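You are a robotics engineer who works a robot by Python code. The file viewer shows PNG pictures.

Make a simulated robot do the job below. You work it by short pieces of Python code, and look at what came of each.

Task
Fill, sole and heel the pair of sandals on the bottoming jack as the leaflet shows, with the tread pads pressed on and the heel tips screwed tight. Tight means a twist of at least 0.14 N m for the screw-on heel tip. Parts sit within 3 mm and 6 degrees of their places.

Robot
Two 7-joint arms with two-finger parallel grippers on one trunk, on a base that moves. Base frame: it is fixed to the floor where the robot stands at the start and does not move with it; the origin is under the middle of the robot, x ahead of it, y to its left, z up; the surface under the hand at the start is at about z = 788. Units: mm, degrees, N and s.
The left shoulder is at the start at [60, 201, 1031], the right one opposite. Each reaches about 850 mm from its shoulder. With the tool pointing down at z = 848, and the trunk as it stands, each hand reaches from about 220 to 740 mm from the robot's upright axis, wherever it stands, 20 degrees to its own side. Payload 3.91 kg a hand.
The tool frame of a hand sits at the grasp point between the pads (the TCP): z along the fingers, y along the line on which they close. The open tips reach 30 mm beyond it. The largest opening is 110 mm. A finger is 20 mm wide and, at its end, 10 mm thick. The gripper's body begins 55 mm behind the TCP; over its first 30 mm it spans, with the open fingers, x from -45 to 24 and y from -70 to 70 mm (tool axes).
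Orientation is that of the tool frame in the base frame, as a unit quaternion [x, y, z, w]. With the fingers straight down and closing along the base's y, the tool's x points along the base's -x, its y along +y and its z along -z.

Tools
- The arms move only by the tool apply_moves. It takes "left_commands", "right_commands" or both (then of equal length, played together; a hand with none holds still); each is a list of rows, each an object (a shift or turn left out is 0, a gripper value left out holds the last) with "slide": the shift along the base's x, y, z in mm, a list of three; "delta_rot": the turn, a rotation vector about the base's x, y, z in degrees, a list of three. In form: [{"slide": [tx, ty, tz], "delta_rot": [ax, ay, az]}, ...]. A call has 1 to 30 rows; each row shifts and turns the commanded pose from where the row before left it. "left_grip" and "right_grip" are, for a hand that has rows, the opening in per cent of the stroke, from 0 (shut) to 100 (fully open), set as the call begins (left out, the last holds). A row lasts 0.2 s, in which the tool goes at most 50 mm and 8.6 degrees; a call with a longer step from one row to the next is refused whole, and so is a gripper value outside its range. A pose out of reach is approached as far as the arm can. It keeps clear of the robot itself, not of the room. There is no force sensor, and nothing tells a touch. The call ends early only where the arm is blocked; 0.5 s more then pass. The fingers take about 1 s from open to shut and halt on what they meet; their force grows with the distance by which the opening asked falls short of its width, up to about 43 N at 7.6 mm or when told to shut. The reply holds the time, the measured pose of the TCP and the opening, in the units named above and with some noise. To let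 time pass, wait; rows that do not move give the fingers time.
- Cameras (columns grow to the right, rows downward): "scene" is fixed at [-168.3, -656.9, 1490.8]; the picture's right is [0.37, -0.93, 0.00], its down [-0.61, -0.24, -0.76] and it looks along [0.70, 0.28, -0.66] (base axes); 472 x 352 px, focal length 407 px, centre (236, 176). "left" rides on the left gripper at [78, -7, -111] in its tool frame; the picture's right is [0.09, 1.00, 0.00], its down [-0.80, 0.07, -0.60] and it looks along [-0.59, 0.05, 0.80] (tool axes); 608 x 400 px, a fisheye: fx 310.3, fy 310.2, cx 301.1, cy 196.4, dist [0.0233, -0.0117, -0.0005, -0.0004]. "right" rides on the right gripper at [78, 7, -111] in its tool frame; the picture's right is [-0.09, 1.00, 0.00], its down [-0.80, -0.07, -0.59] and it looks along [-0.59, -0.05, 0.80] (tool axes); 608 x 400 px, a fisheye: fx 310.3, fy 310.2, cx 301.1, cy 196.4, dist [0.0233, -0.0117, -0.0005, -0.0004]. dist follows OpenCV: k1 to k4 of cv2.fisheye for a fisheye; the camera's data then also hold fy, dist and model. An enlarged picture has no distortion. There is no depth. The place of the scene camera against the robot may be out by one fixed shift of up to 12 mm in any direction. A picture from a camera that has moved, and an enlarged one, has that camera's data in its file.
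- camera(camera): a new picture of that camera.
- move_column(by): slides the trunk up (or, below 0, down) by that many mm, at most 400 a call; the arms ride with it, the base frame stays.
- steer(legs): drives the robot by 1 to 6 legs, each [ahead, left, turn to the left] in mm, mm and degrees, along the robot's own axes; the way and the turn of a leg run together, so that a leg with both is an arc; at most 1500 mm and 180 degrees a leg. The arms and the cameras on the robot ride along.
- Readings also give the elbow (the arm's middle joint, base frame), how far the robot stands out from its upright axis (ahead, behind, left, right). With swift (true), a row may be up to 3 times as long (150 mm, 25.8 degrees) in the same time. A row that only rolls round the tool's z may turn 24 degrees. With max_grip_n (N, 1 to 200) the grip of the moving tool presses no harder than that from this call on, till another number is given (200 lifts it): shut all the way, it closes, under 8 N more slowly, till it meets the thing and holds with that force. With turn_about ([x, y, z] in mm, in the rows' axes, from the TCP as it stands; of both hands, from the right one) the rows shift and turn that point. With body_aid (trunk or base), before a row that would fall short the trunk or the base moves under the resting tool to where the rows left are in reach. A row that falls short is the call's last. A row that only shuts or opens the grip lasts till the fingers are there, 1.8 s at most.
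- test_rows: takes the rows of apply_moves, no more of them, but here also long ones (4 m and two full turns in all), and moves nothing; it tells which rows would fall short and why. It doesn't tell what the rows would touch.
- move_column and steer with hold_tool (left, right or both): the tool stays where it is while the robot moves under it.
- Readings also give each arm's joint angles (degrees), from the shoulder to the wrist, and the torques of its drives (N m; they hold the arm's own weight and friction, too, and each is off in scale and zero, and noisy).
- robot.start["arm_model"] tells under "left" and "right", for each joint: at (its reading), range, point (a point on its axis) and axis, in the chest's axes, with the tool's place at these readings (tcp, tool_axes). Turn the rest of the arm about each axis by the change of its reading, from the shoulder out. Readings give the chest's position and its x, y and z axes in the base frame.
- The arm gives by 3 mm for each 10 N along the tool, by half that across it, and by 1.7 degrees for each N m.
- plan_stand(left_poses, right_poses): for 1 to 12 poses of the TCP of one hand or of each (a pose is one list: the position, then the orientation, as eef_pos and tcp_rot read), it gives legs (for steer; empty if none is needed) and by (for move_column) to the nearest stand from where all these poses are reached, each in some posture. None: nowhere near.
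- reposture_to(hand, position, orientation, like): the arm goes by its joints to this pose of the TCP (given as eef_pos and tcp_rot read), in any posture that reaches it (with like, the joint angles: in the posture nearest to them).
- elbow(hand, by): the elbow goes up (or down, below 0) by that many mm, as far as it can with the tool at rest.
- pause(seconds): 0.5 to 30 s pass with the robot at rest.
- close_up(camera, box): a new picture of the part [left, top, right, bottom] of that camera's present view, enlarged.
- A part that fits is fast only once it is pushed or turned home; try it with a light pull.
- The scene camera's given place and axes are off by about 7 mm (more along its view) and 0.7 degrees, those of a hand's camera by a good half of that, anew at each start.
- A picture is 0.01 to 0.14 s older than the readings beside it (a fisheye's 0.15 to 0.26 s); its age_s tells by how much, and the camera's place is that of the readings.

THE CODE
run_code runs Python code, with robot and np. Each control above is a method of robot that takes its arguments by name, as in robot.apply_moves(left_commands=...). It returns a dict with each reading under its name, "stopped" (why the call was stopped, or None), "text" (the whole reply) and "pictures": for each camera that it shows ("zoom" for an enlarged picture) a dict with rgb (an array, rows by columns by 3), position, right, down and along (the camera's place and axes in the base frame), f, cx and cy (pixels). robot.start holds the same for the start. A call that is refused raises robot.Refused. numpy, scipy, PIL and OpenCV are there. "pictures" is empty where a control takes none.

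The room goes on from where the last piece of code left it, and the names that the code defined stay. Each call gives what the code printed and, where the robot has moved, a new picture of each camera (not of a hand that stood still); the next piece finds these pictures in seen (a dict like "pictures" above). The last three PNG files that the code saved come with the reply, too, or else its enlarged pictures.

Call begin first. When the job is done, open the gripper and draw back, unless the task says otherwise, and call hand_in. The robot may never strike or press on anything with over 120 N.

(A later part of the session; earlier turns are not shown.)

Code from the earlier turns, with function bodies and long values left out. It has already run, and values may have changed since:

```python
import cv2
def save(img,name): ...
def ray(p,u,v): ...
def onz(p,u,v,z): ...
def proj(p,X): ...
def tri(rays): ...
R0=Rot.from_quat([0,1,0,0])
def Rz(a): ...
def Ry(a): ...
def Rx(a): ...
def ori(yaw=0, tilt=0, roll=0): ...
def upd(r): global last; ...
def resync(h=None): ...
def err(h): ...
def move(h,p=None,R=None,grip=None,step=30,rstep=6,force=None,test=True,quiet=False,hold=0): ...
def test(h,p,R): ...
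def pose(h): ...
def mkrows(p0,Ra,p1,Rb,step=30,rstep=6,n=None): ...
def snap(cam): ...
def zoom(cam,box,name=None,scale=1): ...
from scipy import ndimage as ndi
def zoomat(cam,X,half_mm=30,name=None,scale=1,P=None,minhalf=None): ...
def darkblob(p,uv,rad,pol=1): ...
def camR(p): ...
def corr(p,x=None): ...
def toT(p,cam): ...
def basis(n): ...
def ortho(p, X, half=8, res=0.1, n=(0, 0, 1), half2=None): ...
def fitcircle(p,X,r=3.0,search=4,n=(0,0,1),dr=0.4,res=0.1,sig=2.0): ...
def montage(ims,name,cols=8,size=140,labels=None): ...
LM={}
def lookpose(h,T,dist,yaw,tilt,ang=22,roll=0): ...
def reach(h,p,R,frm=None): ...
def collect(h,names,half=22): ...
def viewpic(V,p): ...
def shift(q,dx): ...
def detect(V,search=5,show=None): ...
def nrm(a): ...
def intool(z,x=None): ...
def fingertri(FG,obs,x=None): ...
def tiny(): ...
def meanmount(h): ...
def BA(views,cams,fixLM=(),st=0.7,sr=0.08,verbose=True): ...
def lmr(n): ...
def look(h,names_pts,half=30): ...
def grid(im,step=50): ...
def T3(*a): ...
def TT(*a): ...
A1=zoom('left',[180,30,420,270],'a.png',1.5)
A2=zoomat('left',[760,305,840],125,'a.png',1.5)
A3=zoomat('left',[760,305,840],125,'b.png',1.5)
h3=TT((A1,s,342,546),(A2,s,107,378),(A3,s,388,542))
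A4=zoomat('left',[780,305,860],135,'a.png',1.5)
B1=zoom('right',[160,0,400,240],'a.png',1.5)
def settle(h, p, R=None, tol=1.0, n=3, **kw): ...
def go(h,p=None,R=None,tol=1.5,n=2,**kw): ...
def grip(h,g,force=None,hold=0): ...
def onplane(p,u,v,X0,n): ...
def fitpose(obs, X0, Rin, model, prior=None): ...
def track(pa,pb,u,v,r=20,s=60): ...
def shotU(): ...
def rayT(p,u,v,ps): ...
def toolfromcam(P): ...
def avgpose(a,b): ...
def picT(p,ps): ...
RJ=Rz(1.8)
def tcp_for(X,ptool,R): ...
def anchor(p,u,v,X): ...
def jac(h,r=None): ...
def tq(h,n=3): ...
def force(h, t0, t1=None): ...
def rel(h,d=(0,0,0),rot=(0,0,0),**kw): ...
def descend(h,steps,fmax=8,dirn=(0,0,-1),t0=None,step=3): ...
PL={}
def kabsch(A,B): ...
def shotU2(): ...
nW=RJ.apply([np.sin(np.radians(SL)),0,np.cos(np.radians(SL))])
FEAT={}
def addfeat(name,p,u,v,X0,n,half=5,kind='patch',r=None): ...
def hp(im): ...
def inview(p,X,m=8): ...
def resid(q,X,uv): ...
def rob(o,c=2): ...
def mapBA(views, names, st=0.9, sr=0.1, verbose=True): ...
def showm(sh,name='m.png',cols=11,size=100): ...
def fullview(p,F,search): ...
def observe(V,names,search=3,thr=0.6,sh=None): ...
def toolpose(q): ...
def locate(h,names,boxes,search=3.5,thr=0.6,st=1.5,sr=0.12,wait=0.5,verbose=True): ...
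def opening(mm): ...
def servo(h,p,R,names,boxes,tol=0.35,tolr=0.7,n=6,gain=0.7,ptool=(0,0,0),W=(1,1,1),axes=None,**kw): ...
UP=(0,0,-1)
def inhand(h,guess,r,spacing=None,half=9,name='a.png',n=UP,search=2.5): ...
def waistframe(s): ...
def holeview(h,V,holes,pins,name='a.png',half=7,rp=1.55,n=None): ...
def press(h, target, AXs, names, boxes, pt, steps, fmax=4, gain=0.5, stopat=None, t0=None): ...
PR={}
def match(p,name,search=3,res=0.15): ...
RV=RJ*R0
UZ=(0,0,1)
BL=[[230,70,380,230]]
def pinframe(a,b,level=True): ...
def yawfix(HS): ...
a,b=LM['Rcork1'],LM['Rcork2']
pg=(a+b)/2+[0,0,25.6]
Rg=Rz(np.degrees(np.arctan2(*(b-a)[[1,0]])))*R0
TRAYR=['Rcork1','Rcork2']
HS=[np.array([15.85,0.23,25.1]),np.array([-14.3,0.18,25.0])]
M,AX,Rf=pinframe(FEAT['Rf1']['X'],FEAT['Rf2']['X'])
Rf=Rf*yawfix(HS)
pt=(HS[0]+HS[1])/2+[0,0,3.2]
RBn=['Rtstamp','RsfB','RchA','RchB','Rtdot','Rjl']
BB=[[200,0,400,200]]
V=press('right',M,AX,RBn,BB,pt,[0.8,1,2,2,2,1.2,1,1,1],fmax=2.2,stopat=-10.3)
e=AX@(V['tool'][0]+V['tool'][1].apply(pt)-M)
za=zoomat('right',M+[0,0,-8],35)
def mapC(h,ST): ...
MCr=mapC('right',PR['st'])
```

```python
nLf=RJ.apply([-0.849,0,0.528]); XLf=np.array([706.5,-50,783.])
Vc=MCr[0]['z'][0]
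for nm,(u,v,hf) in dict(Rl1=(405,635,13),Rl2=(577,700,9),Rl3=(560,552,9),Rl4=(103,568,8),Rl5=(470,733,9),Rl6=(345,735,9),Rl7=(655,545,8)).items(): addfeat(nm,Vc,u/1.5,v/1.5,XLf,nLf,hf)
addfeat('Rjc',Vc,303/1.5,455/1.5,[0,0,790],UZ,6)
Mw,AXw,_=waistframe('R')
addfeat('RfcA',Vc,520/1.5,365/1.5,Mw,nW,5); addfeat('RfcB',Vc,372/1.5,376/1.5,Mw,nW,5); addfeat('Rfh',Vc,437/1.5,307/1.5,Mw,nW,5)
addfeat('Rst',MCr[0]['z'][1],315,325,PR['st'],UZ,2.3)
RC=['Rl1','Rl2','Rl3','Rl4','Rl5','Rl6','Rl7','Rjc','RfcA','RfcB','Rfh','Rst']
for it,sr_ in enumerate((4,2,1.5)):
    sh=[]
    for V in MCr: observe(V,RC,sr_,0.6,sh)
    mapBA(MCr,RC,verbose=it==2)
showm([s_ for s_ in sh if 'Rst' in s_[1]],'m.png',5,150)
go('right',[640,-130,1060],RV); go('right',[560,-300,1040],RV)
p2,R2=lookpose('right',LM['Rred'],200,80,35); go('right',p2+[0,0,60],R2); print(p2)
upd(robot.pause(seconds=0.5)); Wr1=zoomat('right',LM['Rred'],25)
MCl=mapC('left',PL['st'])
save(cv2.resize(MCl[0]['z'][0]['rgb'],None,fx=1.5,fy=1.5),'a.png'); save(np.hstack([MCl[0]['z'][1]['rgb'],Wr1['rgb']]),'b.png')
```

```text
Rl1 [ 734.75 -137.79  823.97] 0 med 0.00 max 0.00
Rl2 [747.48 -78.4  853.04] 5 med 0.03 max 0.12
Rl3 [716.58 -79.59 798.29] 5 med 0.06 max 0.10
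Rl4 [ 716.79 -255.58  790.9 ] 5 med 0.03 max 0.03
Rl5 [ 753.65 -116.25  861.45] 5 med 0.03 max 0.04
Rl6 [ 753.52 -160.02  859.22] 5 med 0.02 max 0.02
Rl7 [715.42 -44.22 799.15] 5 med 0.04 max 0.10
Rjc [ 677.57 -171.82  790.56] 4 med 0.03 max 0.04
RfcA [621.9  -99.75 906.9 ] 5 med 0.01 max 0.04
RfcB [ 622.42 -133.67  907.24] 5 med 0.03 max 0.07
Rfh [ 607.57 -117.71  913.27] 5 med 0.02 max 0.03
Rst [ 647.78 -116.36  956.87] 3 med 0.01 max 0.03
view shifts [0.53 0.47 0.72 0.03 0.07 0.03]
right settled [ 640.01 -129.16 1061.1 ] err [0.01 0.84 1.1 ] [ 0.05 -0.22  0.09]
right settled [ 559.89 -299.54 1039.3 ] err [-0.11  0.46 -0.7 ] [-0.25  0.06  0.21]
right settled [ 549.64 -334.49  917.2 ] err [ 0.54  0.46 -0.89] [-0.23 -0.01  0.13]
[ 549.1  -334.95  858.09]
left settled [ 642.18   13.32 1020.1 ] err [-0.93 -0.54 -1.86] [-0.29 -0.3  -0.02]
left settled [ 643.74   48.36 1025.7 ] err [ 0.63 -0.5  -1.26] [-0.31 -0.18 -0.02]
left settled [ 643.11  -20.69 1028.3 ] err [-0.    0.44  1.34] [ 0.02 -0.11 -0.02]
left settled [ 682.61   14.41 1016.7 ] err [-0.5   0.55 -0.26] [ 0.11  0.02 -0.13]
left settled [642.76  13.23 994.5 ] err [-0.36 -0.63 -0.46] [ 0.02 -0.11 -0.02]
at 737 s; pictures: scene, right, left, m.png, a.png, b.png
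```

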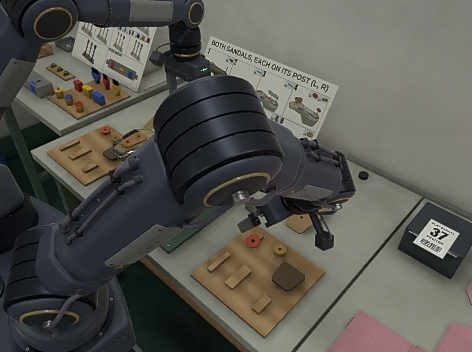

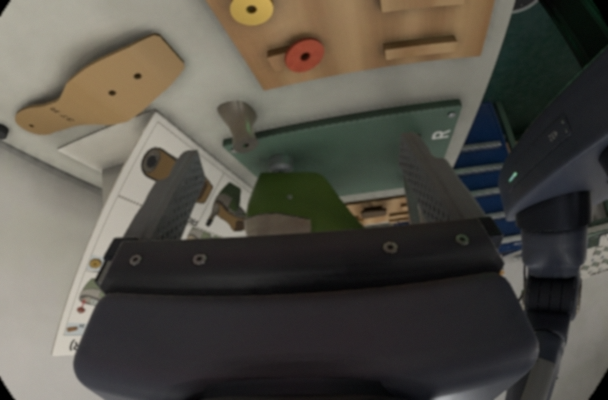

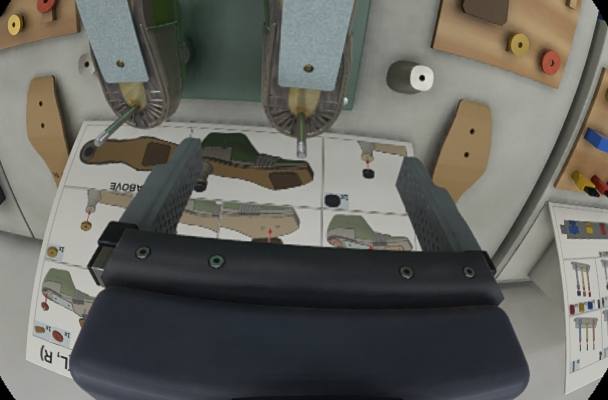

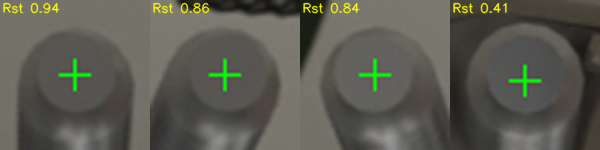

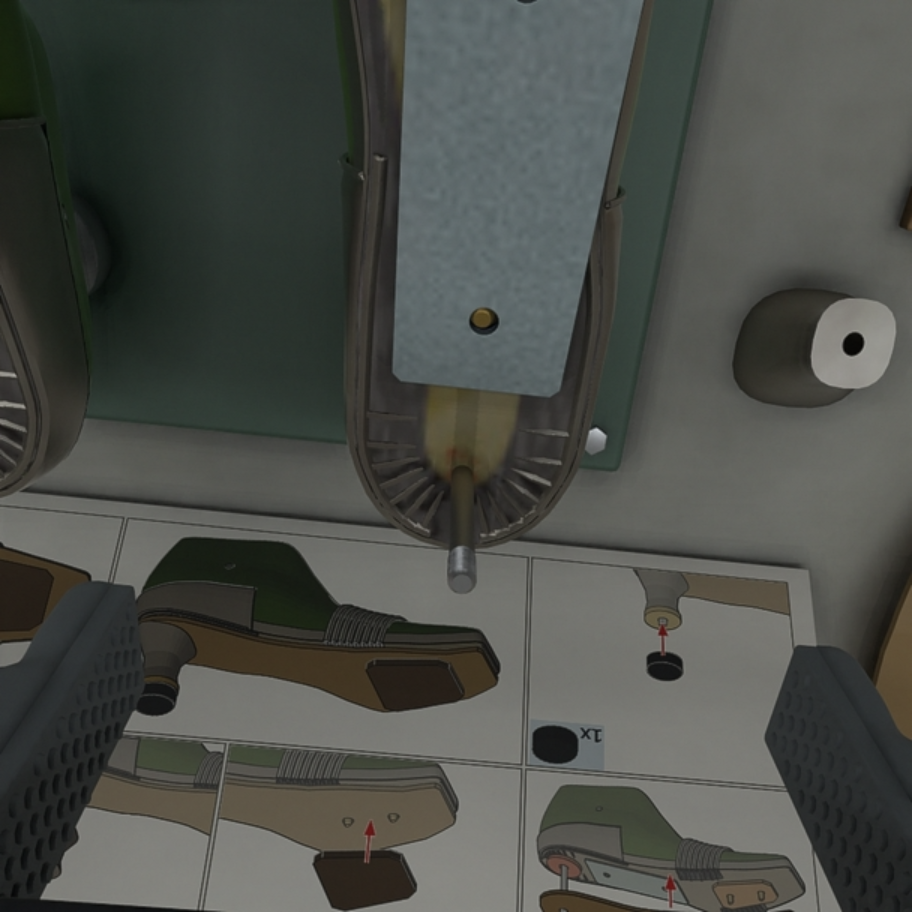

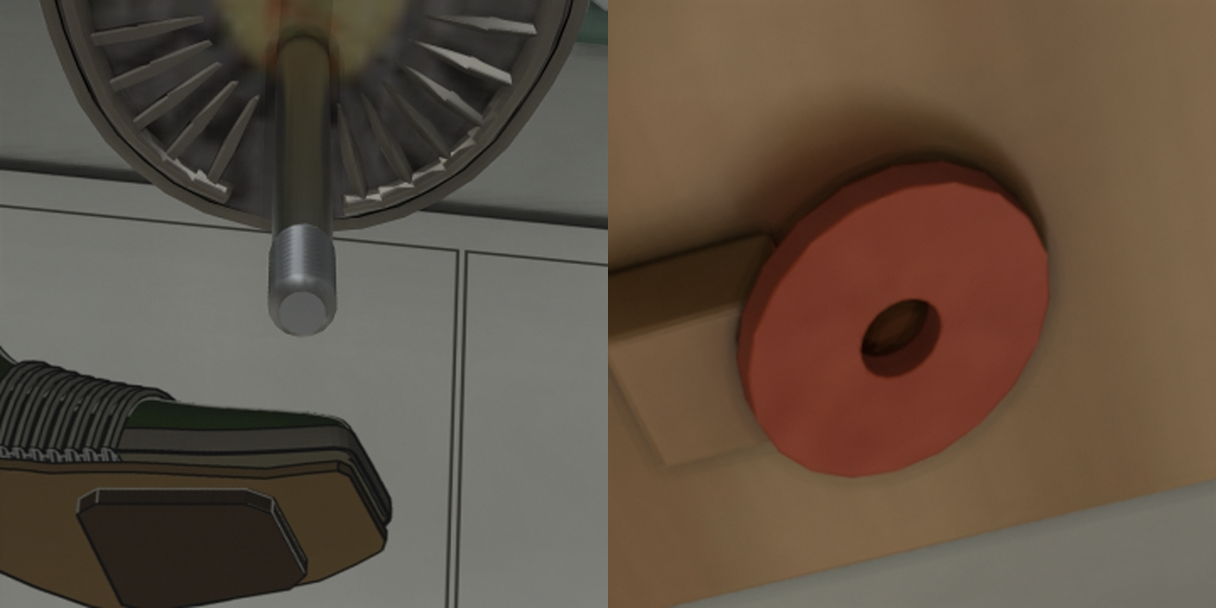

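```python
Vc=MCl[0]['z'][0]
for nm,(u,v,hf) in dict(Ll1=(415,682,13),Ll2=(665,667,8),Ll3=(660,600,9),Ll4=(795,580,8),Ll5=(570,742,11),Ll6=(355,622,10),Ll7=(285,548,8),Ll8=(185,545,8)).items(): addfeat(nm,Vc,u/1.5,v/1.5,XLf,nLf,hf)
addfeat('Ljc',Vc,613/1.5,465/1.5,[0,0,791],UZ,6)
Mw,AXw,_=waistframe('L')
addfeat('LfcA',Vc,400/1.5,374/1.5,Mw,nW,5); addfeat('LfcB',Vc,555/1.5,390/1.5,Mw,nW,5); addfeat('Lfh',Vc,484/1.5,320/1.5,Mw,nW,5)
addfeat('Lst',MCl[0]['z'][1],302,312,PL['st'],UZ,2.3)
LC=['Ll1','Ll2','Ll3','Ll4','Ll5','Ll6','Ll7','Ll8','Ljc','LfcA','LfcB','Lfh','Lst']
for it,sr_ in enumerate((4,2,1.5)):
    sh=[]
    for V in MCl: observe(V,LC,sr_,0.5,sh)
    mapBA(MCl,LC,verbose=it==2)
showm([s_ for s_ in sh if 'Lst' in s_[1]],'m.png',5,150)
go('left',[640,30,1060],RV,grip=opening(46)); go('left',[550,300,1000],RV)
go('right',[540,-320,960],ori(0,20),grip=opening(46)); upd(robot.pause(seconds=0.5)); Wr2=zoomat('right',LM['Rred'],25)
for t in (16,20,24,28):
    cs=[fitcircle(z,LM['Rred'],15,2.5,nrm(t),dr=0.4) for z in (Wr1,Wr2)]; hs=[fitcircle(z,LM['Rred'],4,2.5,nrm(t),dr=0.2) for z in (Wr1,Wr2)]
    print(t,[(round(c['r'],2),round(c['q'],2)) for c in cs+hs],tri([c['ray'] for c in hs]))
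montage([c['vis'] for c in cs],'a.png',2,400)
```

```text
Ll1 [737.92   8.75 841.29] 5 med 0.06 max 0.31
Ll2 [727.69  99.19 827.54] 5 med 0.01 max 0.02
Ll3 [713.15  97.7  802.62] 5 med 0.01 max 0.02
Ll4 [704.   151.19 789.35] 5 med 0.02 max 0.05
Ll5 [745.6   64.76 856.74] 5 med 0.02 max 0.03
Ll6 [727.89 -14.93 821.13] 5 med 0.04 max 0.15
Ll7 [713.95 -44.21 796.24] 5 med 0.02 max 0.04
Ll8 [716.47 -80.44 798.93] 5 med 0.03 max 0.05
Ljc [669.26  71.07 789.95] 4 med 0.03 max 0.07
LfcA [618.23  -4.51 906.66] 5 med 0.02 max 0.03
LfcB [617.02  30.8  906.62] 5 med 0.02 max 0.03
Lfh [603.41  12.35 912.65] 5 med 0.04 max 0.05
Lst [643.46  13.03 956.94] 4 med 0.05 max 0.06
view shifts [0.38 0.61 0.49 0.05 0.06 0.04]
left settled [ 639.93   29.27 1060.  ] err [-0.07 -0.73 -0.  ] [ 0.    0.   -0.13]
left settled [550.07 300.81 999.3 ] err [ 0.07  0.81 -0.7 ] [-0.11 -0.02 -0.02]
right settled [ 541.11 -319.83  960.1 ] err [1.11 0.17 0.1 ] [-0.08  0.14  0.13]
16 [(np.float64(15.37), np.float64(0.38)), (np.float64(15.5), np.float64(0.4)), (np.float64(4.22), np.float64(0.48)), (np.float64(4.2), np.float64(0.96))] (array([ 549.44, -295.31,  797.87]), [0.6368251913765942, 0.6368251913763717])
20 [(np.float64(15.46), np.float64(0.38)), (np.float64(15.42), np.float64(0.33)), (np.float64(4.26), np.float64(1.0)), (np.float64(4.18), np.float64(0.94))] (array([ 549.48, -295.29,  797.88]), [0.6763536757867703, 0.6763536757867196])
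24 [(np.float64(15.39), np.float64(0.44)), (np.float64(15.85), np.float64(0.42)), (np.float64(4.28), np.float64(0.83)), (np.float64(4.16), np.float64(0.94))] (array([ 549.46, -295.29,  797.89]), [0.6710330722525071, 0.67103307225258])
28 [(np.float64(15.31), np.float64(0.31)), (np.float64(15.91), np.float64(0.38)), (np.float64(4.15), np.float64(0.46)), (np.float64(4.16), np.float64(0.94))] (array([ 549.62, -295.25,  797.73]), [0.7439051093896395, 0.7439051093895767])
at 748 s; pictures: scene, right, left, m.png, a.png
```

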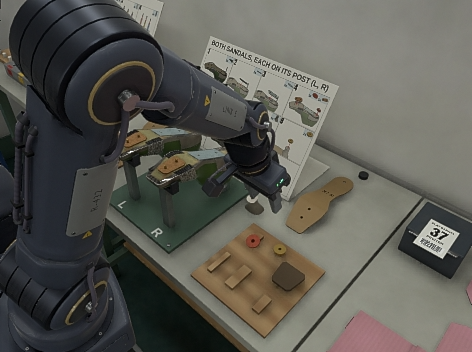

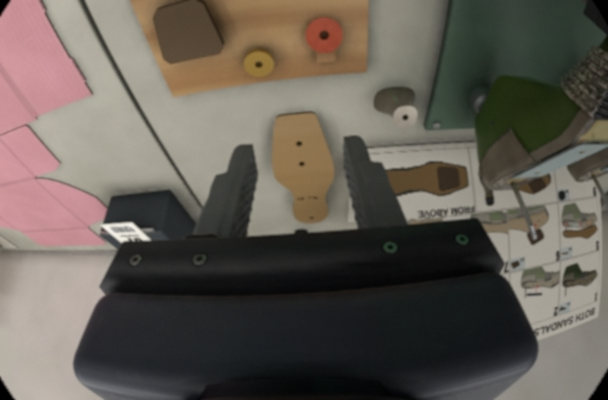

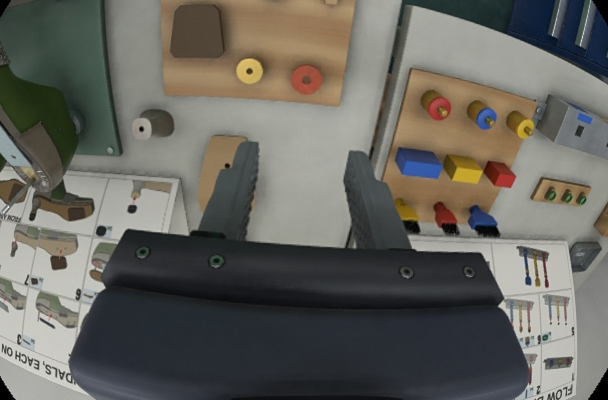

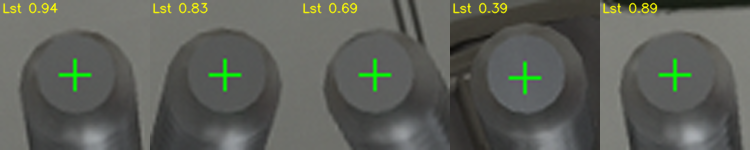

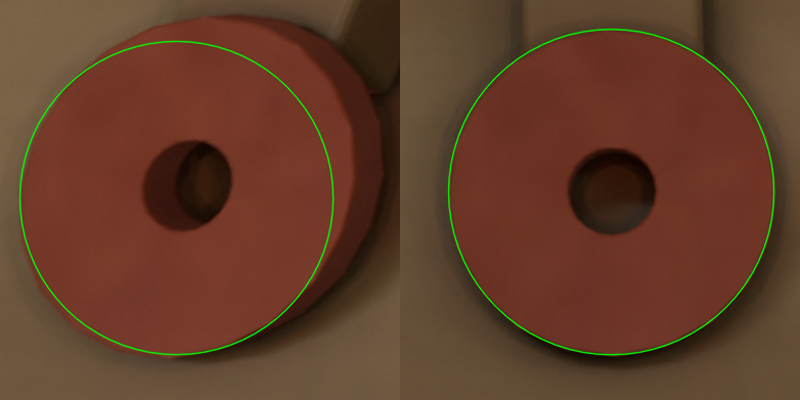

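```python
FEAT['Lred']['r']=4.15
pg=LM['Lred']+[0,0,25.6]
go('left',pg+[0,0,70],RV,grip=opening(46)); go('left',pg+[0,0,12],RV,step=12)
TRAY=['Lred','Lyel']; BL=[[160,70,380,230]]
V=servo('left',pg+[0,0,12],RV,TRAY,BL,tol=1.0)
rel('left',(0,0,-12),step=4)
V=servo('left',pg,RV,TRAY,BL,W=(0.6,0.8,0.8),tol=0.55); print(V['e'],V['sd'])
assert V['ok']
grip('left',0,force=10,hold=2)
rel('left',(0,0,25),step=5); upd(robot.pause(seconds=0.6))
HS=inhand('left',[(0,0,25.6)],4.15,name='b.png'); HO=inhand('left',[(0,0,25.6)],16,half=22,name='c.png')
```

```text
left settled [551.35 306.64 896.9 ] err [1.36 0.93 0.89] [ 0.26  0.41 -0.02]
left settled [550.09 306.01 838.3 ] err [0.1  0.31 0.29] [ 0.07 -0.34 -0.02]
  servo 0 e [-0.14 -0.83 -0.49] er [-0.09  0.34  0.  ] n 2 res 0.01
  servo 0 e [-0.8  -1.66  1.02] er [-0.17  0.35 -0.03] n 2 res 0.02
  servo 1 e [-0.25 -0.34 -0.42] er [-0.14  0.32  0.  ] n 2 res 0.02
{'Lred': 0.01, 'Lyel': 0.02} [0.33 0.35 0.31 0.11 0.12 0.09]
left grip -> 30.9 None err [ 0.27  1.09 -0.52] [ 0.11  0.02 -0.02]
  hole [ 2.23 -0.36 25.6 ] r 3.943 q 0.38 sc 3.2
  hole [ 0.69 -0.25 25.6 ] r 15.780 q 0.40 sc 3.4
at 760 s; pictures: scene, left, b.png, c.png
```

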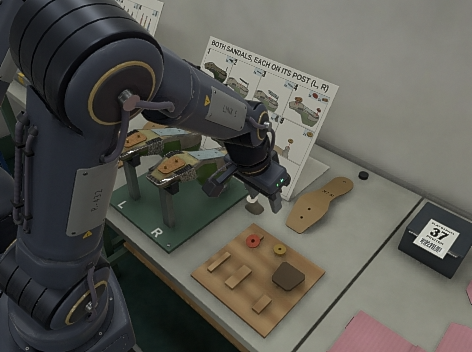

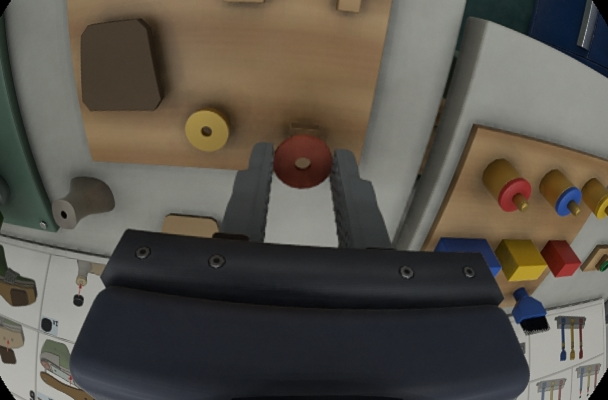

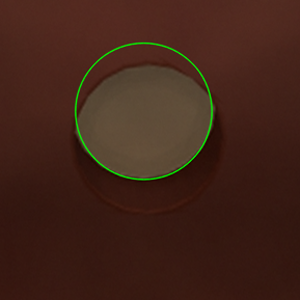

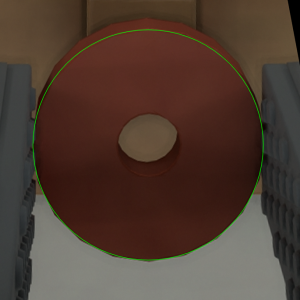

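```python
AXV=RJ.as_matrix().T
HS=[np.array([0.6,-0.25,25.6])]; pt=HS[0]+[0,0,3.2]; M=FEAT['Lst']['X']
LCn=['Ll2','Ll3','Ll4','Ll5','Ll6','Ll7','Ll8','Ljc','LfcA','LfcB','Lfh']; BC=[[170,10,430,230]]
rel('left',(0,0,190),step=25)
go('left',tcp_for(M+[0,0,50],pt,RV),RV,step=25); go('left',tcp_for(M+[0,0,9],pt,RV),RV,step=12)
V=servo('left',M+[0,0,8],RV,LCn,BC,ptool=pt,axes=AXV,W=(1,1,0.3),tol=0.8); print(V['e'])
V=press('left',M,AXV,LCn,BC,pt,[3,2,2,2,2,2],fmax=2,stopat=-2)
holeview('left',V,HS,[M])
```

```text
left settled [ 644.67   13.05 1036.  ] err [ 0.62 -0.25  0.26] [ 0.05 -0.22  0.09]
left settled [643.48  13.32 995.8 ] err [-0.58  0.01  1.06] [0.42 0.21 0.09]
  servo 0 e [-0.11  0.06 -1.45] er [-0.32 -0.18 -0.03] n 9 res 0.05
{'Ll2': 0.02, 'Ll3': 0.02, 'Ll4': 0.02, 'Ll7': 0.04, 'Ll8': 0.05, 'Ljc': 0.01, 'LfcA': 0.02, 'LfcB': 0.02, 'Lfh': 0.01}
  step 3 at [-0.75 -1.34  6.98] F [-0.03 -0.04 -0.34] n 9 res 0.03
  step 2 at [ 0.73 -0.72  4.19] F [ 0.01 -0.08 -0.28] n 9 res 0.05
  step 2 at [-0.07  0.87  2.63] F [ 0.03 -0.04 -0.37] n 9 res 0.04
  step 2 at [-0.55  0.03  0.68] F [ 0.13 -0.04 -0.4 ] n 9 res 0.03
  step 2 at [ 0.17  0.02 -0.6 ] F [ 0.1  -0.06 -0.36] n 9 res 0.03
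  step 2 at [ 0.92 -0.06 -2.97] F [ 0.03 -0.03 -0.3 ] n 9 res 0.05
at 775 s; pictures: scene, left, a.png
```

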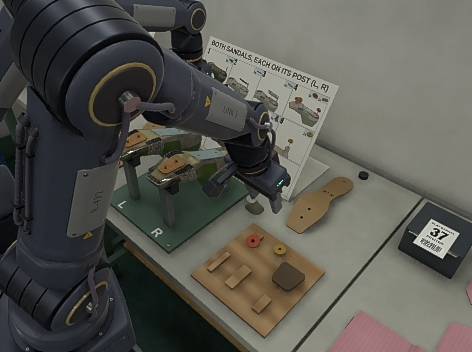

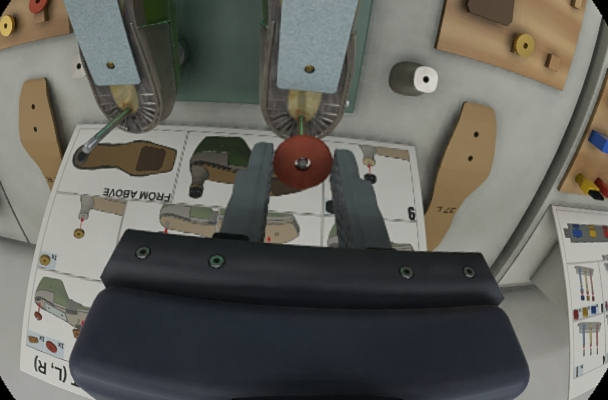

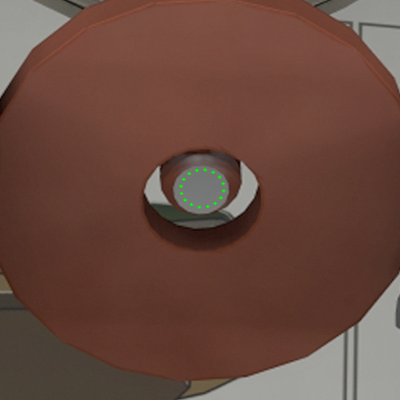

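```python
V=press('left',M+[0.3,0,0],AXV,LCn,BC,pt,[10,12,12,10,6,2,2,1.5],fmax=1.5,stopat=-56.5)
grip('left',opening(42),hold=3)
rel('left',(0,0,75),step=12); upd(robot.pause(seconds=0.5))
za=zoomat('left',M+[0,0,-60],28)
rel('left',(0,0,30),step=15); go('left',[560,230,1040],RV,grip=100)
FEAT['Rred'].update(X=np.array([549.5,-295.3,797.9]),n=nrm(20.5),r=4.2)
Rg=RJ*Ry(-20.5)*R0; nn=-Rg.apply([0,0,1]); pg=FEAT['Rred']['X']+nn*25.8
go('right',pg+nn*70,Rg,grip=opening(46)); go('right',pg+nn*14,Rg,step=12)
TRAYR=['Rred','Ryel','Rsole1']; BR=[[150,50,380,240]]
V=servo('right',pg+nn*14,Rg,TRAYR,BR,tol=1.0); print(V['e'],V['sd'])
save(np.hstack([za['rgb'],V['z'][0]['rgb']]),'a.png')
```

```text
step 10 at [ -0.33   0.33 -14.19] F [ 0.05 -0.1  -0.24] n 9 res 0.07
  step 12 at [ -1.14  -0.13 -25.91] F [ 0.04 -0.13  0.03] n 9 res 0.04
  step 12 at [  0.17   0.32 -37.54] F [ 0.12 -0.1  -0.33] n 8 res 0.06
  step 10 at [  0.54   1.23 -47.08] F [ 0.11 -0.22 -0.42] n 8 res 0.05
  step 6 at [  0.    -0.27 -54.06] F [ 0.16 -0.15 -0.34] n 8 res 0.07
  step 2 at [ -0.57   0.85 -55.  ] F [ 0.19 -0.15 -0.2 ] n 8 res 0.06
  step 2 at [  0.5    0.34 -57.25] F [ 0.48 -0.65  0.9 ] n 8 res 0.07
left grip -> 42.2 None err [1.25 0.55 0.56] [0.31 0.18 0.09]
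left settled [ 559.87  230.33 1039.7 ] err [-0.13  0.33 -0.3 ] [ 0.09  0.14 -0.02]
right settled [ 515.88 -297.46  887.4 ] err [-0.09 -1.1  -0.23] [ 0.21 -0.18  0.26]
right settled [ 536.39 -295.28  835.2 ] err [0.83 0.46 0.02] [ 0.18 -0.07  0.25]
Traceback (most recent call last):
  File "code91", line 10, in <module>
    V=servo('right',pg+nn*14,Rg,TRAYR,BR,tol=1.0); print(V['e'],V['sd'])
  File "code61", line 4, in servo
    V=locate(h,names,boxes,verbose=False,**kw); pm,Rm=V['tool']
  File "code60", line 24, in locate
    if len(V['obs'])<2: showm(sh); raise RuntimeError('too few landmarks')
                                   ^^^^^^^^^^^^^^^^^^^^^^^^^^^^^^^^^^^^^^^
RuntimeError: too few landmarks
at 800 s; pictures: scene, right, left, m.png
```

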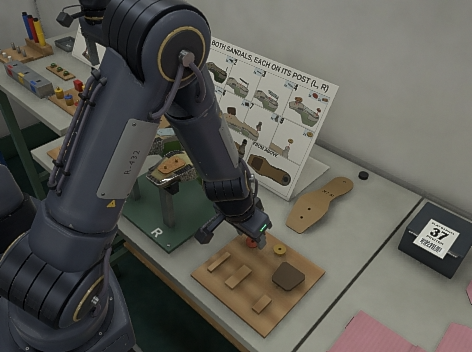

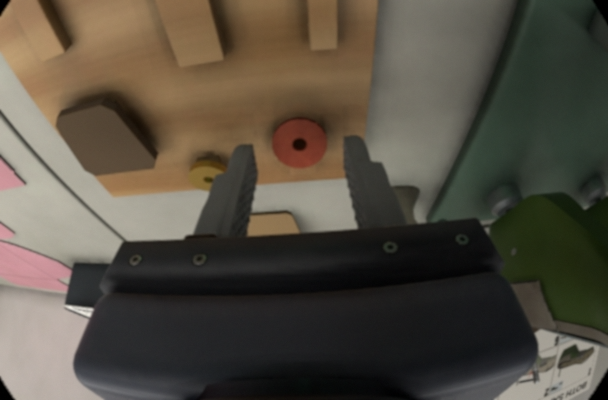

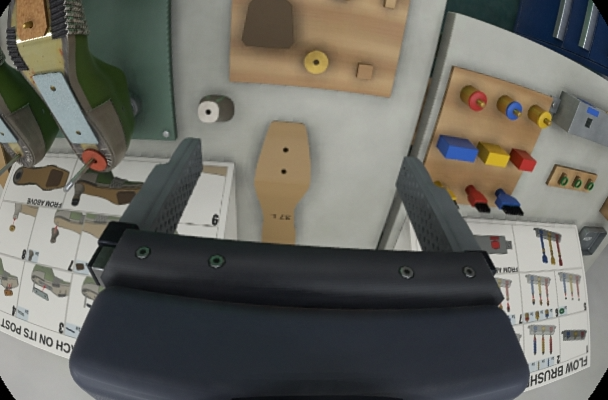

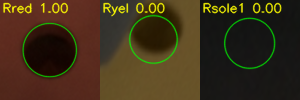

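```python
def disc(h,guess,R_out,r_in,name='a.png',mask='red',half=24):
    # centre of a round part's top face in the tool frame, depth from its width
    X=np.asarray(guess,float); P=intool(snap(h)); z=intool(zoomat(h,X,half,P=P))
    for it in range(2):
        im,f=ortho(z,X,R_out+6,0.1,UP); g=cv2.GaussianBlur(im.astype(np.float32),(0,0),1.5)
        s_=g.sum(2)+1
        m={'red':(g[...,0]-g[...,1])/s_>0.2,'yel':(g[...,1]-g[...,2])/s_>0.17}[mask]
        lab,n=ndi.label(m); k=1+np.argmax(ndi.sum(m,lab,range(1,n+1))); m=ndi.binary_fill_holes(lab==k)
        ys,xs=np.nonzero(m); w=(xs.max()-xs.min()+1)*0.1; cx=(xs.max()+xs.min())/2; cy=ys.max()-w/0.2
        Y=f(cx,cy); o=z['position']; X=o+(Y-o)*(2*R_out/w)
    vis=im.copy(); cv2.circle(vis,(int(cx),int(cy)),int(w/0.2),(0,255,0),1,cv2.LINE_AA); vis[m^ndi.binary_erosion(m)]=(0,0,255)
    c=fitcircle(z,X,r_in,1.5,UP,dr=0.15)
    print('  disc',X,'w',w,'hole',c['X'],round(c['r'],2),c['q']); save(vis,name); return X
X=disc('right',(0,0,39.8),16,4.2)
print(pose('right')[0]+pose('right')[1].apply(X))
save(za['rgb'],'b.png')
```

```text
disc [ 0.49  0.42 41.8 ] w 32.0 hole [ 0.35  0.46 41.8 ] 4.24 0.9791666666666666
[ 550.64 -294.31  795.79]
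at 800 s; pictures: a.png, b.png
```

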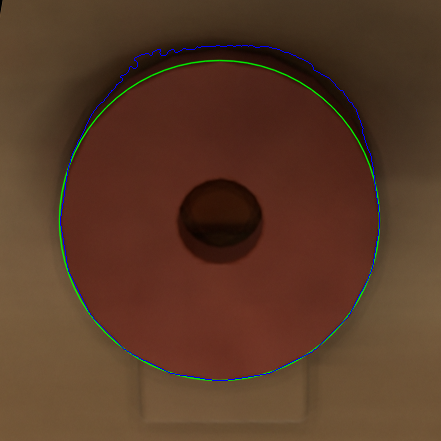

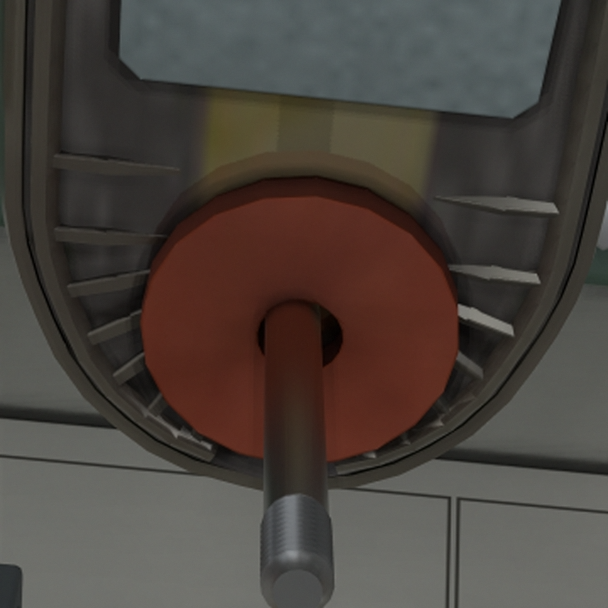

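```python
def toolstep(h,d,**kw): return rel(h,pose(h)[1].apply(d),**kw)
t0=tq('right',2)
toolstep('right',X-[0,0,27.5],step=4); upd(robot.pause(seconds=0.5))
X=disc('right',(0,0,27.5),16,4.2); print(force('right',t0))
for i in range(3):
    e=X-[0,0,26.0]
    if abs(e[2])<0.6 and abs(e[1])<0.8 and abs(e[0])<1.2: break
    toolstep('right',0.8*e); upd(robot.pause(seconds=0.5)); X=disc('right',X-0.8*e,16,4.2); print(force('right',t0))
grip('right',0,force=10,hold=2)
rel('right',nn*10+[0,0,15],step=5); upd(robot.pause(seconds=0.6))
X=disc('right',(0,0,26),16,4.2)
```

```text
disc [ 0.2   0.87 27.05] w 31.900000000000002 hole [ 0.08  0.88 27.05] 4.25 0.9791666666666666
[ 1.17  0.08 -2.64]
  disc [ 0.34  0.17 26.21] w 32.0 hole [ 0.2   0.18 26.21] 4.24 0.9583333333333334
[ 1.11  0.07 -2.38]
right grip -> 31.1 None err [ 0.41 -0.42  0.02] [-0.42  0.17  0.05]
  disc [ 0.4  -0.07 26.45] w 31.900000000000002 hole [ 0.23  0.16 26.45] 4.33 0.875
at 807 s; pictures: scene, right, a.png
```

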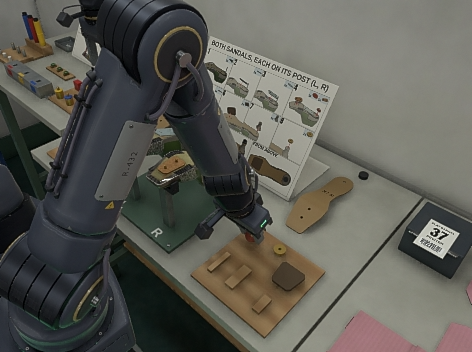

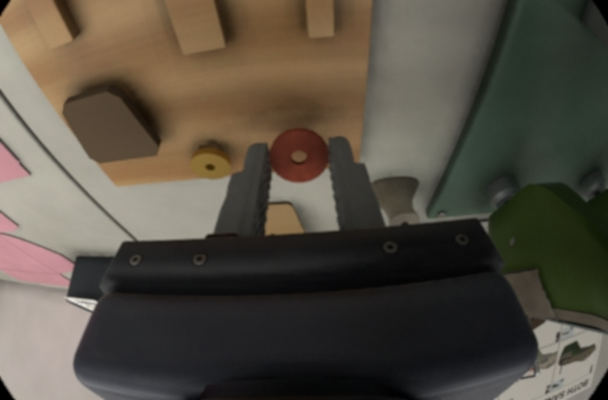

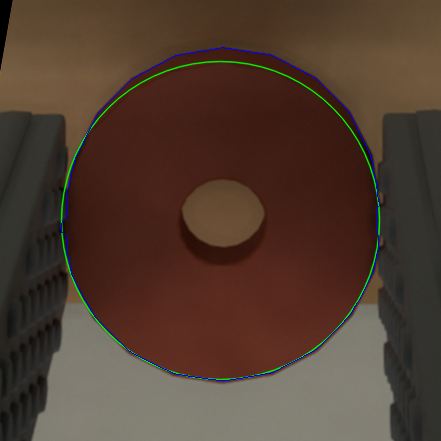

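```python
HS=[np.array([0.3,0.1,26.2])]; pt=HS[0]+[0,0,3.2]; M=FEAT['Rst']['X']
RCn=['Rl2','Rl3','Rl4','Rl5','Rl6','Rl7','Rjc','RfcA','RfcB','Rfh']
rel('right',(0,0,200),step=25)
go('right',tcp_for(M+[0,0,50],pt,RV),RV,step=25); go('right',tcp_for(M+[0,0,9],pt,RV),RV,step=12)
V=servo('right',M+[0,0,8],RV,RCn,BC,ptool=pt,axes=AXV,W=(1,1,0.3),tol=0.8); print(V['e'])
V=press('right',M,AXV,RCn,BC,pt,[3,2,2,2,2,2],fmax=2,stopat=-2)
holeview('right',V,HS,[M],name='b.png')
e=AXV@(V['tool'][0]+V['tool'][1].apply(pt)-M); assert e[2]<-2
V=press('right',M+[0.3,0,0],AXV,RCn,BC,pt,[10,12,12,10,6,2,2,1.5],fmax=1.5,stopat=-56.5)
e=AXV@(V['tool'][0]+V['tool'][1].apply(pt)-M); assert e[2]<-52
grip('right',opening(42),hold=3)
rel('right',(0,0,75),step=12); upd(robot.pause(seconds=0.5))
za=zoomat('right',M+[0,0,-60],28,'a.png')
```

```text
right settled [ 645.84 -116.26 1038.  ] err [-2.25  0.19  1.73] [-0.07  0.34  0.09]
right settled [ 647.53 -116.43  994.4 ] err [-0.56  0.02 -0.87] [0.22 0.05 0.09]
  servo 0 e [ 0.49 -0.1  -0.18] er [-0.16 -0.05 -0.02] n 8 res 0.63
{'Rl3': 0.63, 'Rl4': 0.03, 'Rl5': 0.04, 'Rl7': 0.11, 'Rjc': 0.03, 'RfcA': 0.04, 'RfcB': 0.05, 'Rfh': 0.02}
  step 3 at [ 0.14 -0.51  5.12] F [ 0.04  0.04 -0.3 ] n 8 res 0.87
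  step 2 at [-0.69 -0.97  4.23] F [-0.04  0.03 -0.06] n 7 res 0.08
  step 2 at [0.22 0.17 1.96] F [-0.02  0.03 -0.06] n 7 res 0.08
  step 2 at [-0.36  0.74 -0.17] F [-0.   -0.   -0.35] n 7 res 0.07
  step 2 at [-0.6   0.94 -3.37] F [-0.01  0.03 -0.26] n 7 res 0.06
  step 10 at [ -0.4    0.45 -12.98] F [ 0.   -0.05  0.18] n 7 res 0.08
  step 12 at [  0.29  -1.03 -24.43] F [ 0.08 -0.08  0.11] n 7 res 0.11
  step 12 at [ -0.18   0.31 -37.77] F [0.13 0.   0.06] n 7 res 0.24
  step 10 at [ -0.15  -0.09 -46.33] F [ 0.13 -0.03  0.19] n 5 res 0.07
  step 6 at [ -0.78   0.35 -53.72] F [ 0.08 -0.01  0.01] n 5 res 0.07
  step 2 at [ -0.51   0.04 -54.38] F [ 0.09 -0.06  0.28] n 5 res 0.05
  step 2 at [ -0.64   0.19 -56.93] F [ 1.22 -0.7   1.68] n 5 res 0.09
right grip -> 42.0 None err [-3.32  1.48 -0.27] [0.11 0.02 0.09]
at 838 s; pictures: scene, right, b.png, a.png
```

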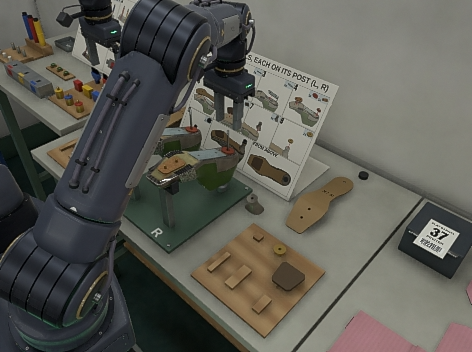

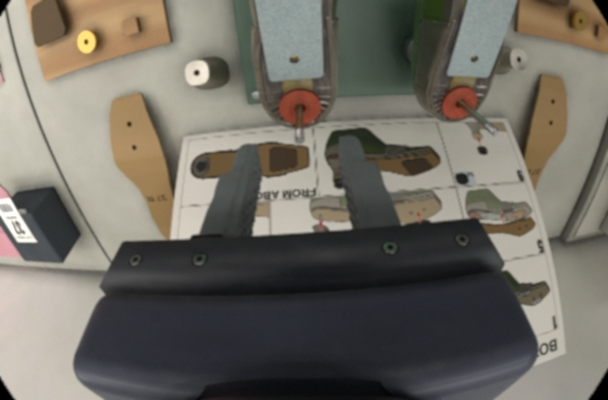

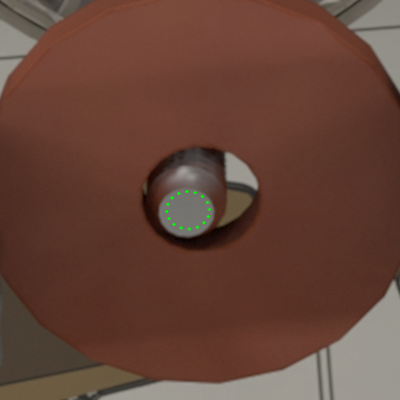

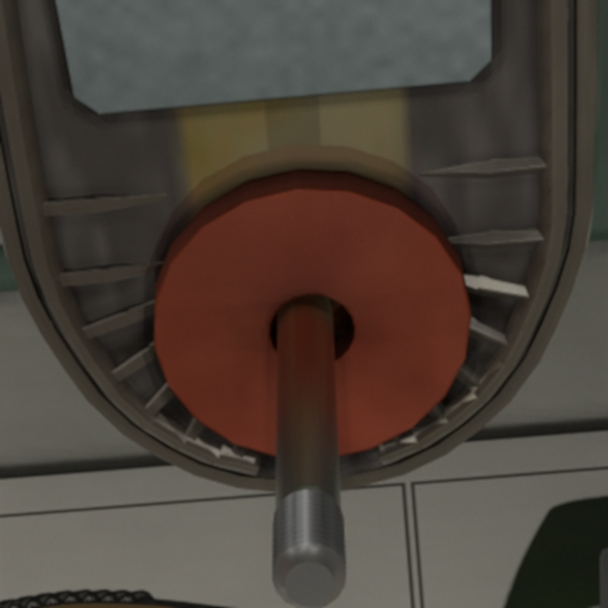

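```python
rel('right',(0,0,40),step=15); go('right',[620,-330,1060],RV,grip=opening(64))
go('left',[690,240,980],ori(1.8,5),grip=opening(64)); upd(robot.pause(seconds=0.6))
SLv=zoom('left',[130,0,430,240],'a.png',1.5)
p2,R2=np.array([520,-150,1080.]),ori(62,62)
go('right',p2,R2); upd(robot.pause(seconds=0.6))
Gv=zoomat('right',pose('left')[0]+[0,0,60],120,'b.png',1.5)
q=intool(snap('left'))
for uv in [(128,230),(481,253),(105,287),(503,303)]: print(uv,onz(q,*uv,-55),onplane(q,*uv,[15,0,0],[1,0,0]))
for uv in [(70,350),(530,372)]: print(uv,onplane(q,*uv,[20,0,0],[1,0,0]))
```

```text
right settled [ 620.2  -329.09 1059.  ] err [ 0.2   0.91 -1.  ] [-0.22 -0.05  0.09]
left settled [689.67 240.02 979.1 ] err [-0.33  0.02 -0.9 ] [-0.07  0.21  0.07]
right settled [ 519.28 -149.82 1079.7 ] err [-0.72  0.18 -0.3 ] [-0.    0.11 -0.01]
(128, 230) [ 21.46 -55.47 -55.  ] [ 15.   -60.17 -48.67]
(481, 253) [ 21.73  55.91 -55.  ] [ 15.    63.06 -48.37]
(105, 287) [-12.07 -76.67 -55.  ] [ 15.   -57.87 -72.24]
(503, 303) [ -9.44  87.24 -55.  ] [ 15.    61.73 -71.01]
(70, 350) [ 20.   -56.35 -95.08]
(530, 372) [ 20.    55.82 -97.61]
at 850 s; pictures: scene, right, left, a.png, b.png
```

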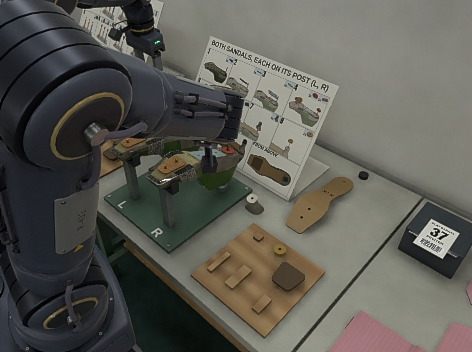

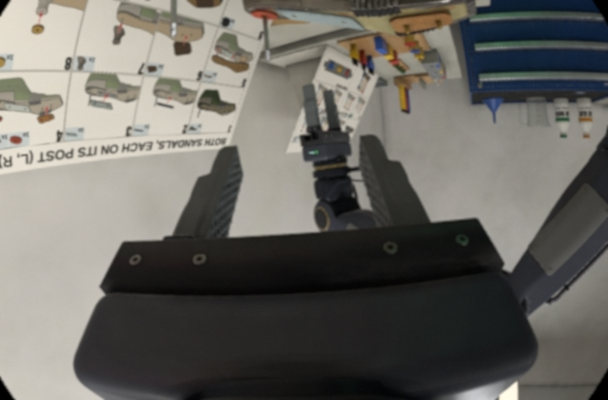

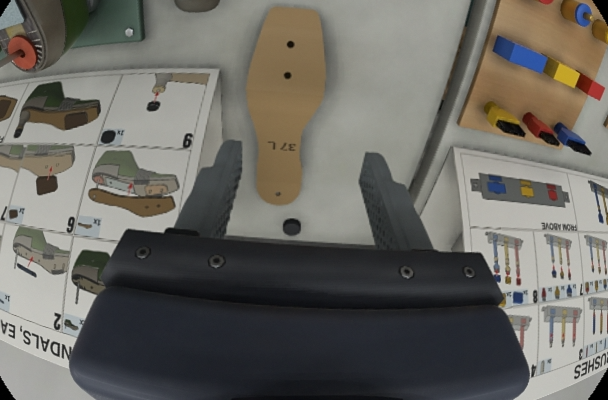

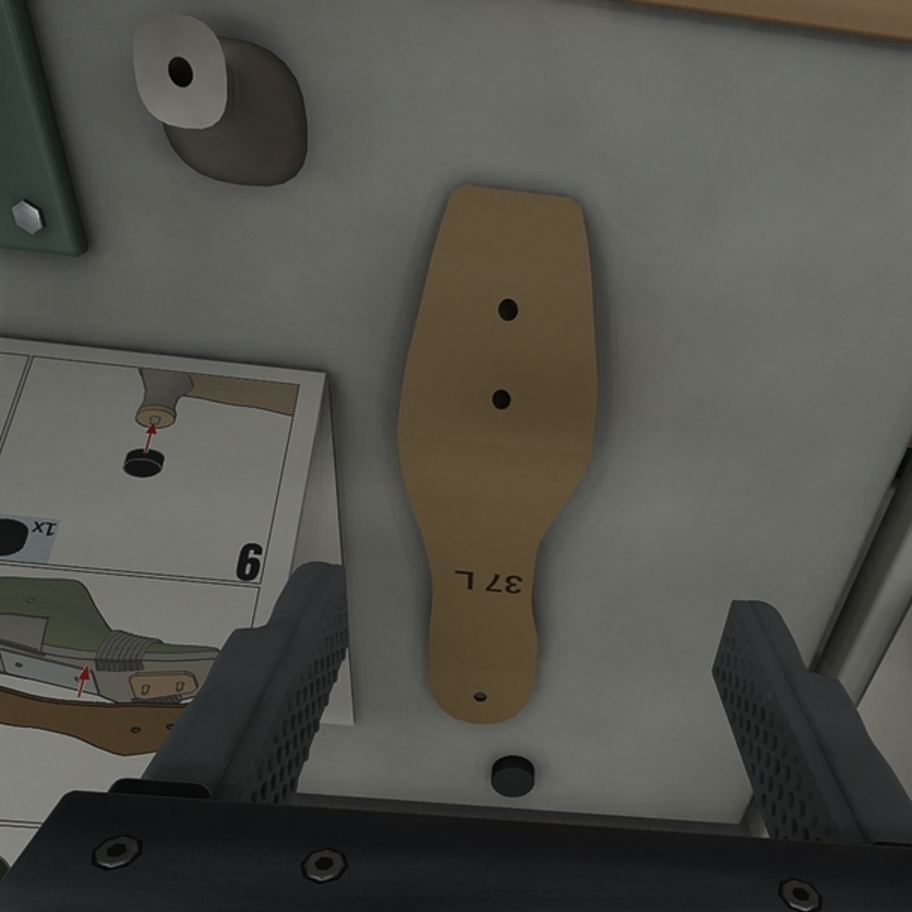

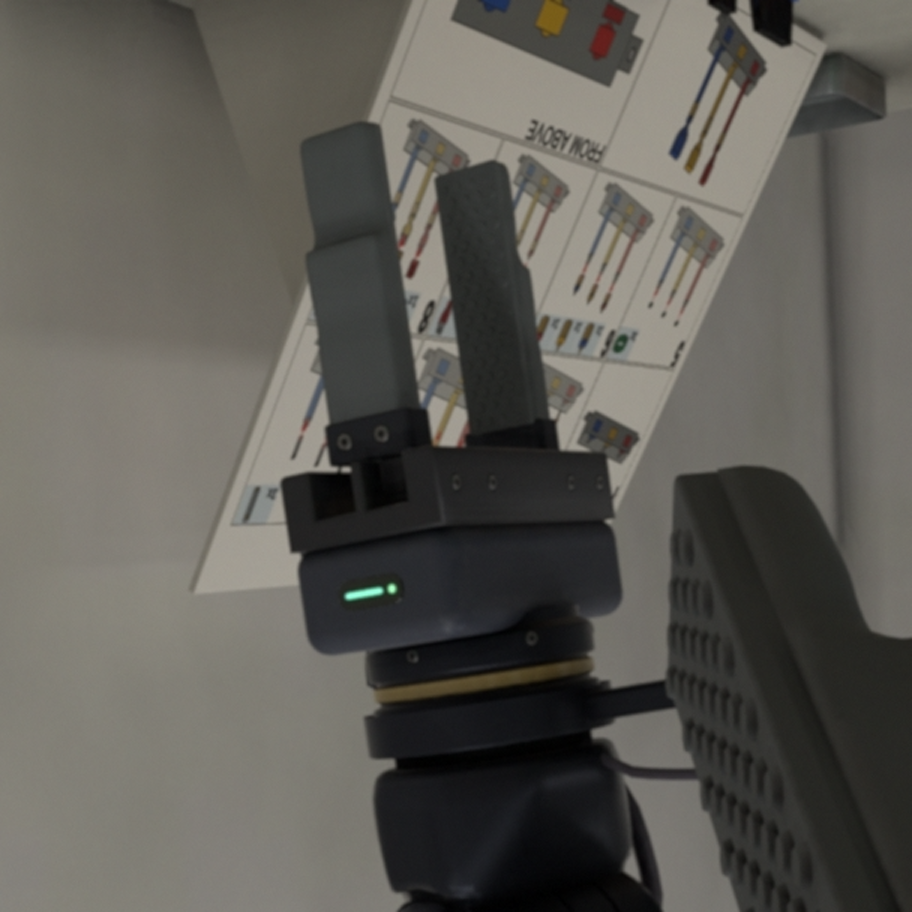

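```python
print('leaflet L',onz(SLv,326/1.5,373/1.5,783),onz(SLv,353/1.5,724/1.5,782),'R',onz(corr(B1),885/1.5,402/1.5,782),onz(corr(B1),836/1.5,731/1.5,781))
def widths(p,X,n,half=60):
    im,f=ortho(p,X,half,0.2,n,half2=50); g=cv2.GaussianBlur(im.astype(np.float32),(0,0),1); m=ndi.binary_fill_holes((g[...,0]-g[...,2])/(g.sum(2)+1)>0.13)
    lab,k=ndi.label(m); m=lab==lab[m.shape[0]//2,m.shape[1]//2]
    for y in range(50,m.shape[0]-40,25):
        xs=np.nonzero(m[y])[0]
        if len(xs): a,b=f(xs.min(),y),f(xs.max(),y); print('u %.0f z %.1f  v %.1f..%.1f w %.1f c %.1f'%(a[0],a[2],b[1],a[1],a[1]-b[1],(a[1]+b[1])/2))
    return im
im=widths(SLv,[780,228,797.8],nrm(-10),50); save(im,'a.png')
```

```text
leaflet L [701.75 156.57 783.  ] [892.53 162.14 782.  ] R [ 713.57 -262.61  782.  ] [ 905.16 -256.4   781.  ]
u 819 z 790.9  v 203.0..256.4 w 53.4 c 229.7
u 814 z 791.7  v 203.0..255.6 w 52.6 c 229.3
u 810 z 792.6  v 203.2..254.8 w 51.6 c 229.0
u 805 z 793.5  v 203.4..253.8 w 50.4 c 228.6
u 800 z 794.3  v 203.6..252.0 w 48.4 c 227.8
u 795 z 795.2  v 203.8..250.6 w 46.8 c 227.2
u 790 z 796.1  v 204.0..249.6 w 45.6 c 226.8
u 785 z 796.9  v 203.8..248.6 w 44.8 c 226.2
u 780 z 797.8  v 203.4..248.4 w 45.0 c 225.9
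u 775 z 798.7  v 202.4..248.2 w 45.8 c 225.3
u 770 z 799.5  v 201.8..247.8 w 46.0 c 224.8
u 765 z 800.4  v 200.6..247.8 w 47.2 c 224.2
u 760 z 801.3  v 199.4..247.4 w 48.0 c 223.4
u 755 z 802.1  v 198.2..247.8 w 49.6 c 223.0
u 750 z 803.0  v 196.6..248.8 w 52.2 c 222.7
u 746 z 803.9  v 195.0..250.4 w 55.4 c 222.7
u 741 z 804.7  v 193.6..252.4 w 58.8 c 223.0
at 850 s; pictures: a.png
```

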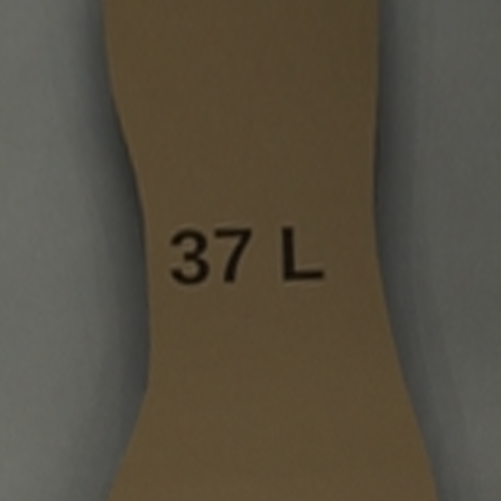

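```python
FEAT['Lsole3']=dict(X=h3.copy(),n=nrm(-2),kind='circle',r=3.35,half=None)
addfeat('Ltext',SLv,488/1.5,582/1.5,[780,228,797.8],nrm(-10),13)
addfeat('Llc',SLv,255/1.5,560/1.5,XLf,nLf,10)
MS=[dict(z=[SLv]),dict(z=[corr(A1)]),dict(z=[corr(A2)]),dict(z=[corr(A3)]),dict(z=[corr(A4)])]
go('right',[520,-280,1080],RV,grip=opening(62))
Rg=ori(5.7,0); pg=np.array([780,225.8,821.5])
print(reach('left',pg,Rg))
go('left',pg+[-5,3,100],Rg,grip=opening(62)); upd(robot.pause(seconds=0.6))
MS.append(dict(z=[zoom('left',[170,0,430,240]),zoom('left',[170,0,430,50])]))
SN=['Lsole1','Lsole2','Lsole3','Ltext','Llc','Ll2','Ll3','Ll4']
for it,sr_ in enumerate((3,1.5)):
    sh=[]
    for V in MS: observe(V,SN,sr_,0.55,sh)
    mapBA(MS,['Lsole3','Ltext','Llc','Ll2','Ll3','Ll4'] if 0 else ['Lsole3','Ltext','Llc'],verbose=it==1)
showm(sh); save(np.hstack([z['rgb'] for z in MS[-1]['z']]),'a.png')
```

```text
right settled [ 520.94 -280.34 1079.2 ] err [ 0.94 -0.34 -0.8 ] [ 0.02 -0.11 -0.02]
(True, 'every row is in reach')
left settled [775.42 229.07 921.4 ] err [ 0.42  0.27 -0.1 ] [-0.11 -0.03  0.02]
Lsole3 [860.15 231.2  784.84] 6 med 0.02 max 0.05
Ltext [780.08 229.06 797.42] 6 med 0.02 max 0.06
Llc [743.44 145.89 858.8 ] 2 med 0.02 max 0.02
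view shifts [0.62 0.35 0.4  0.04 0.04 0.05]
at 859 s; pictures: scene, right, left, m.png, a.png
```

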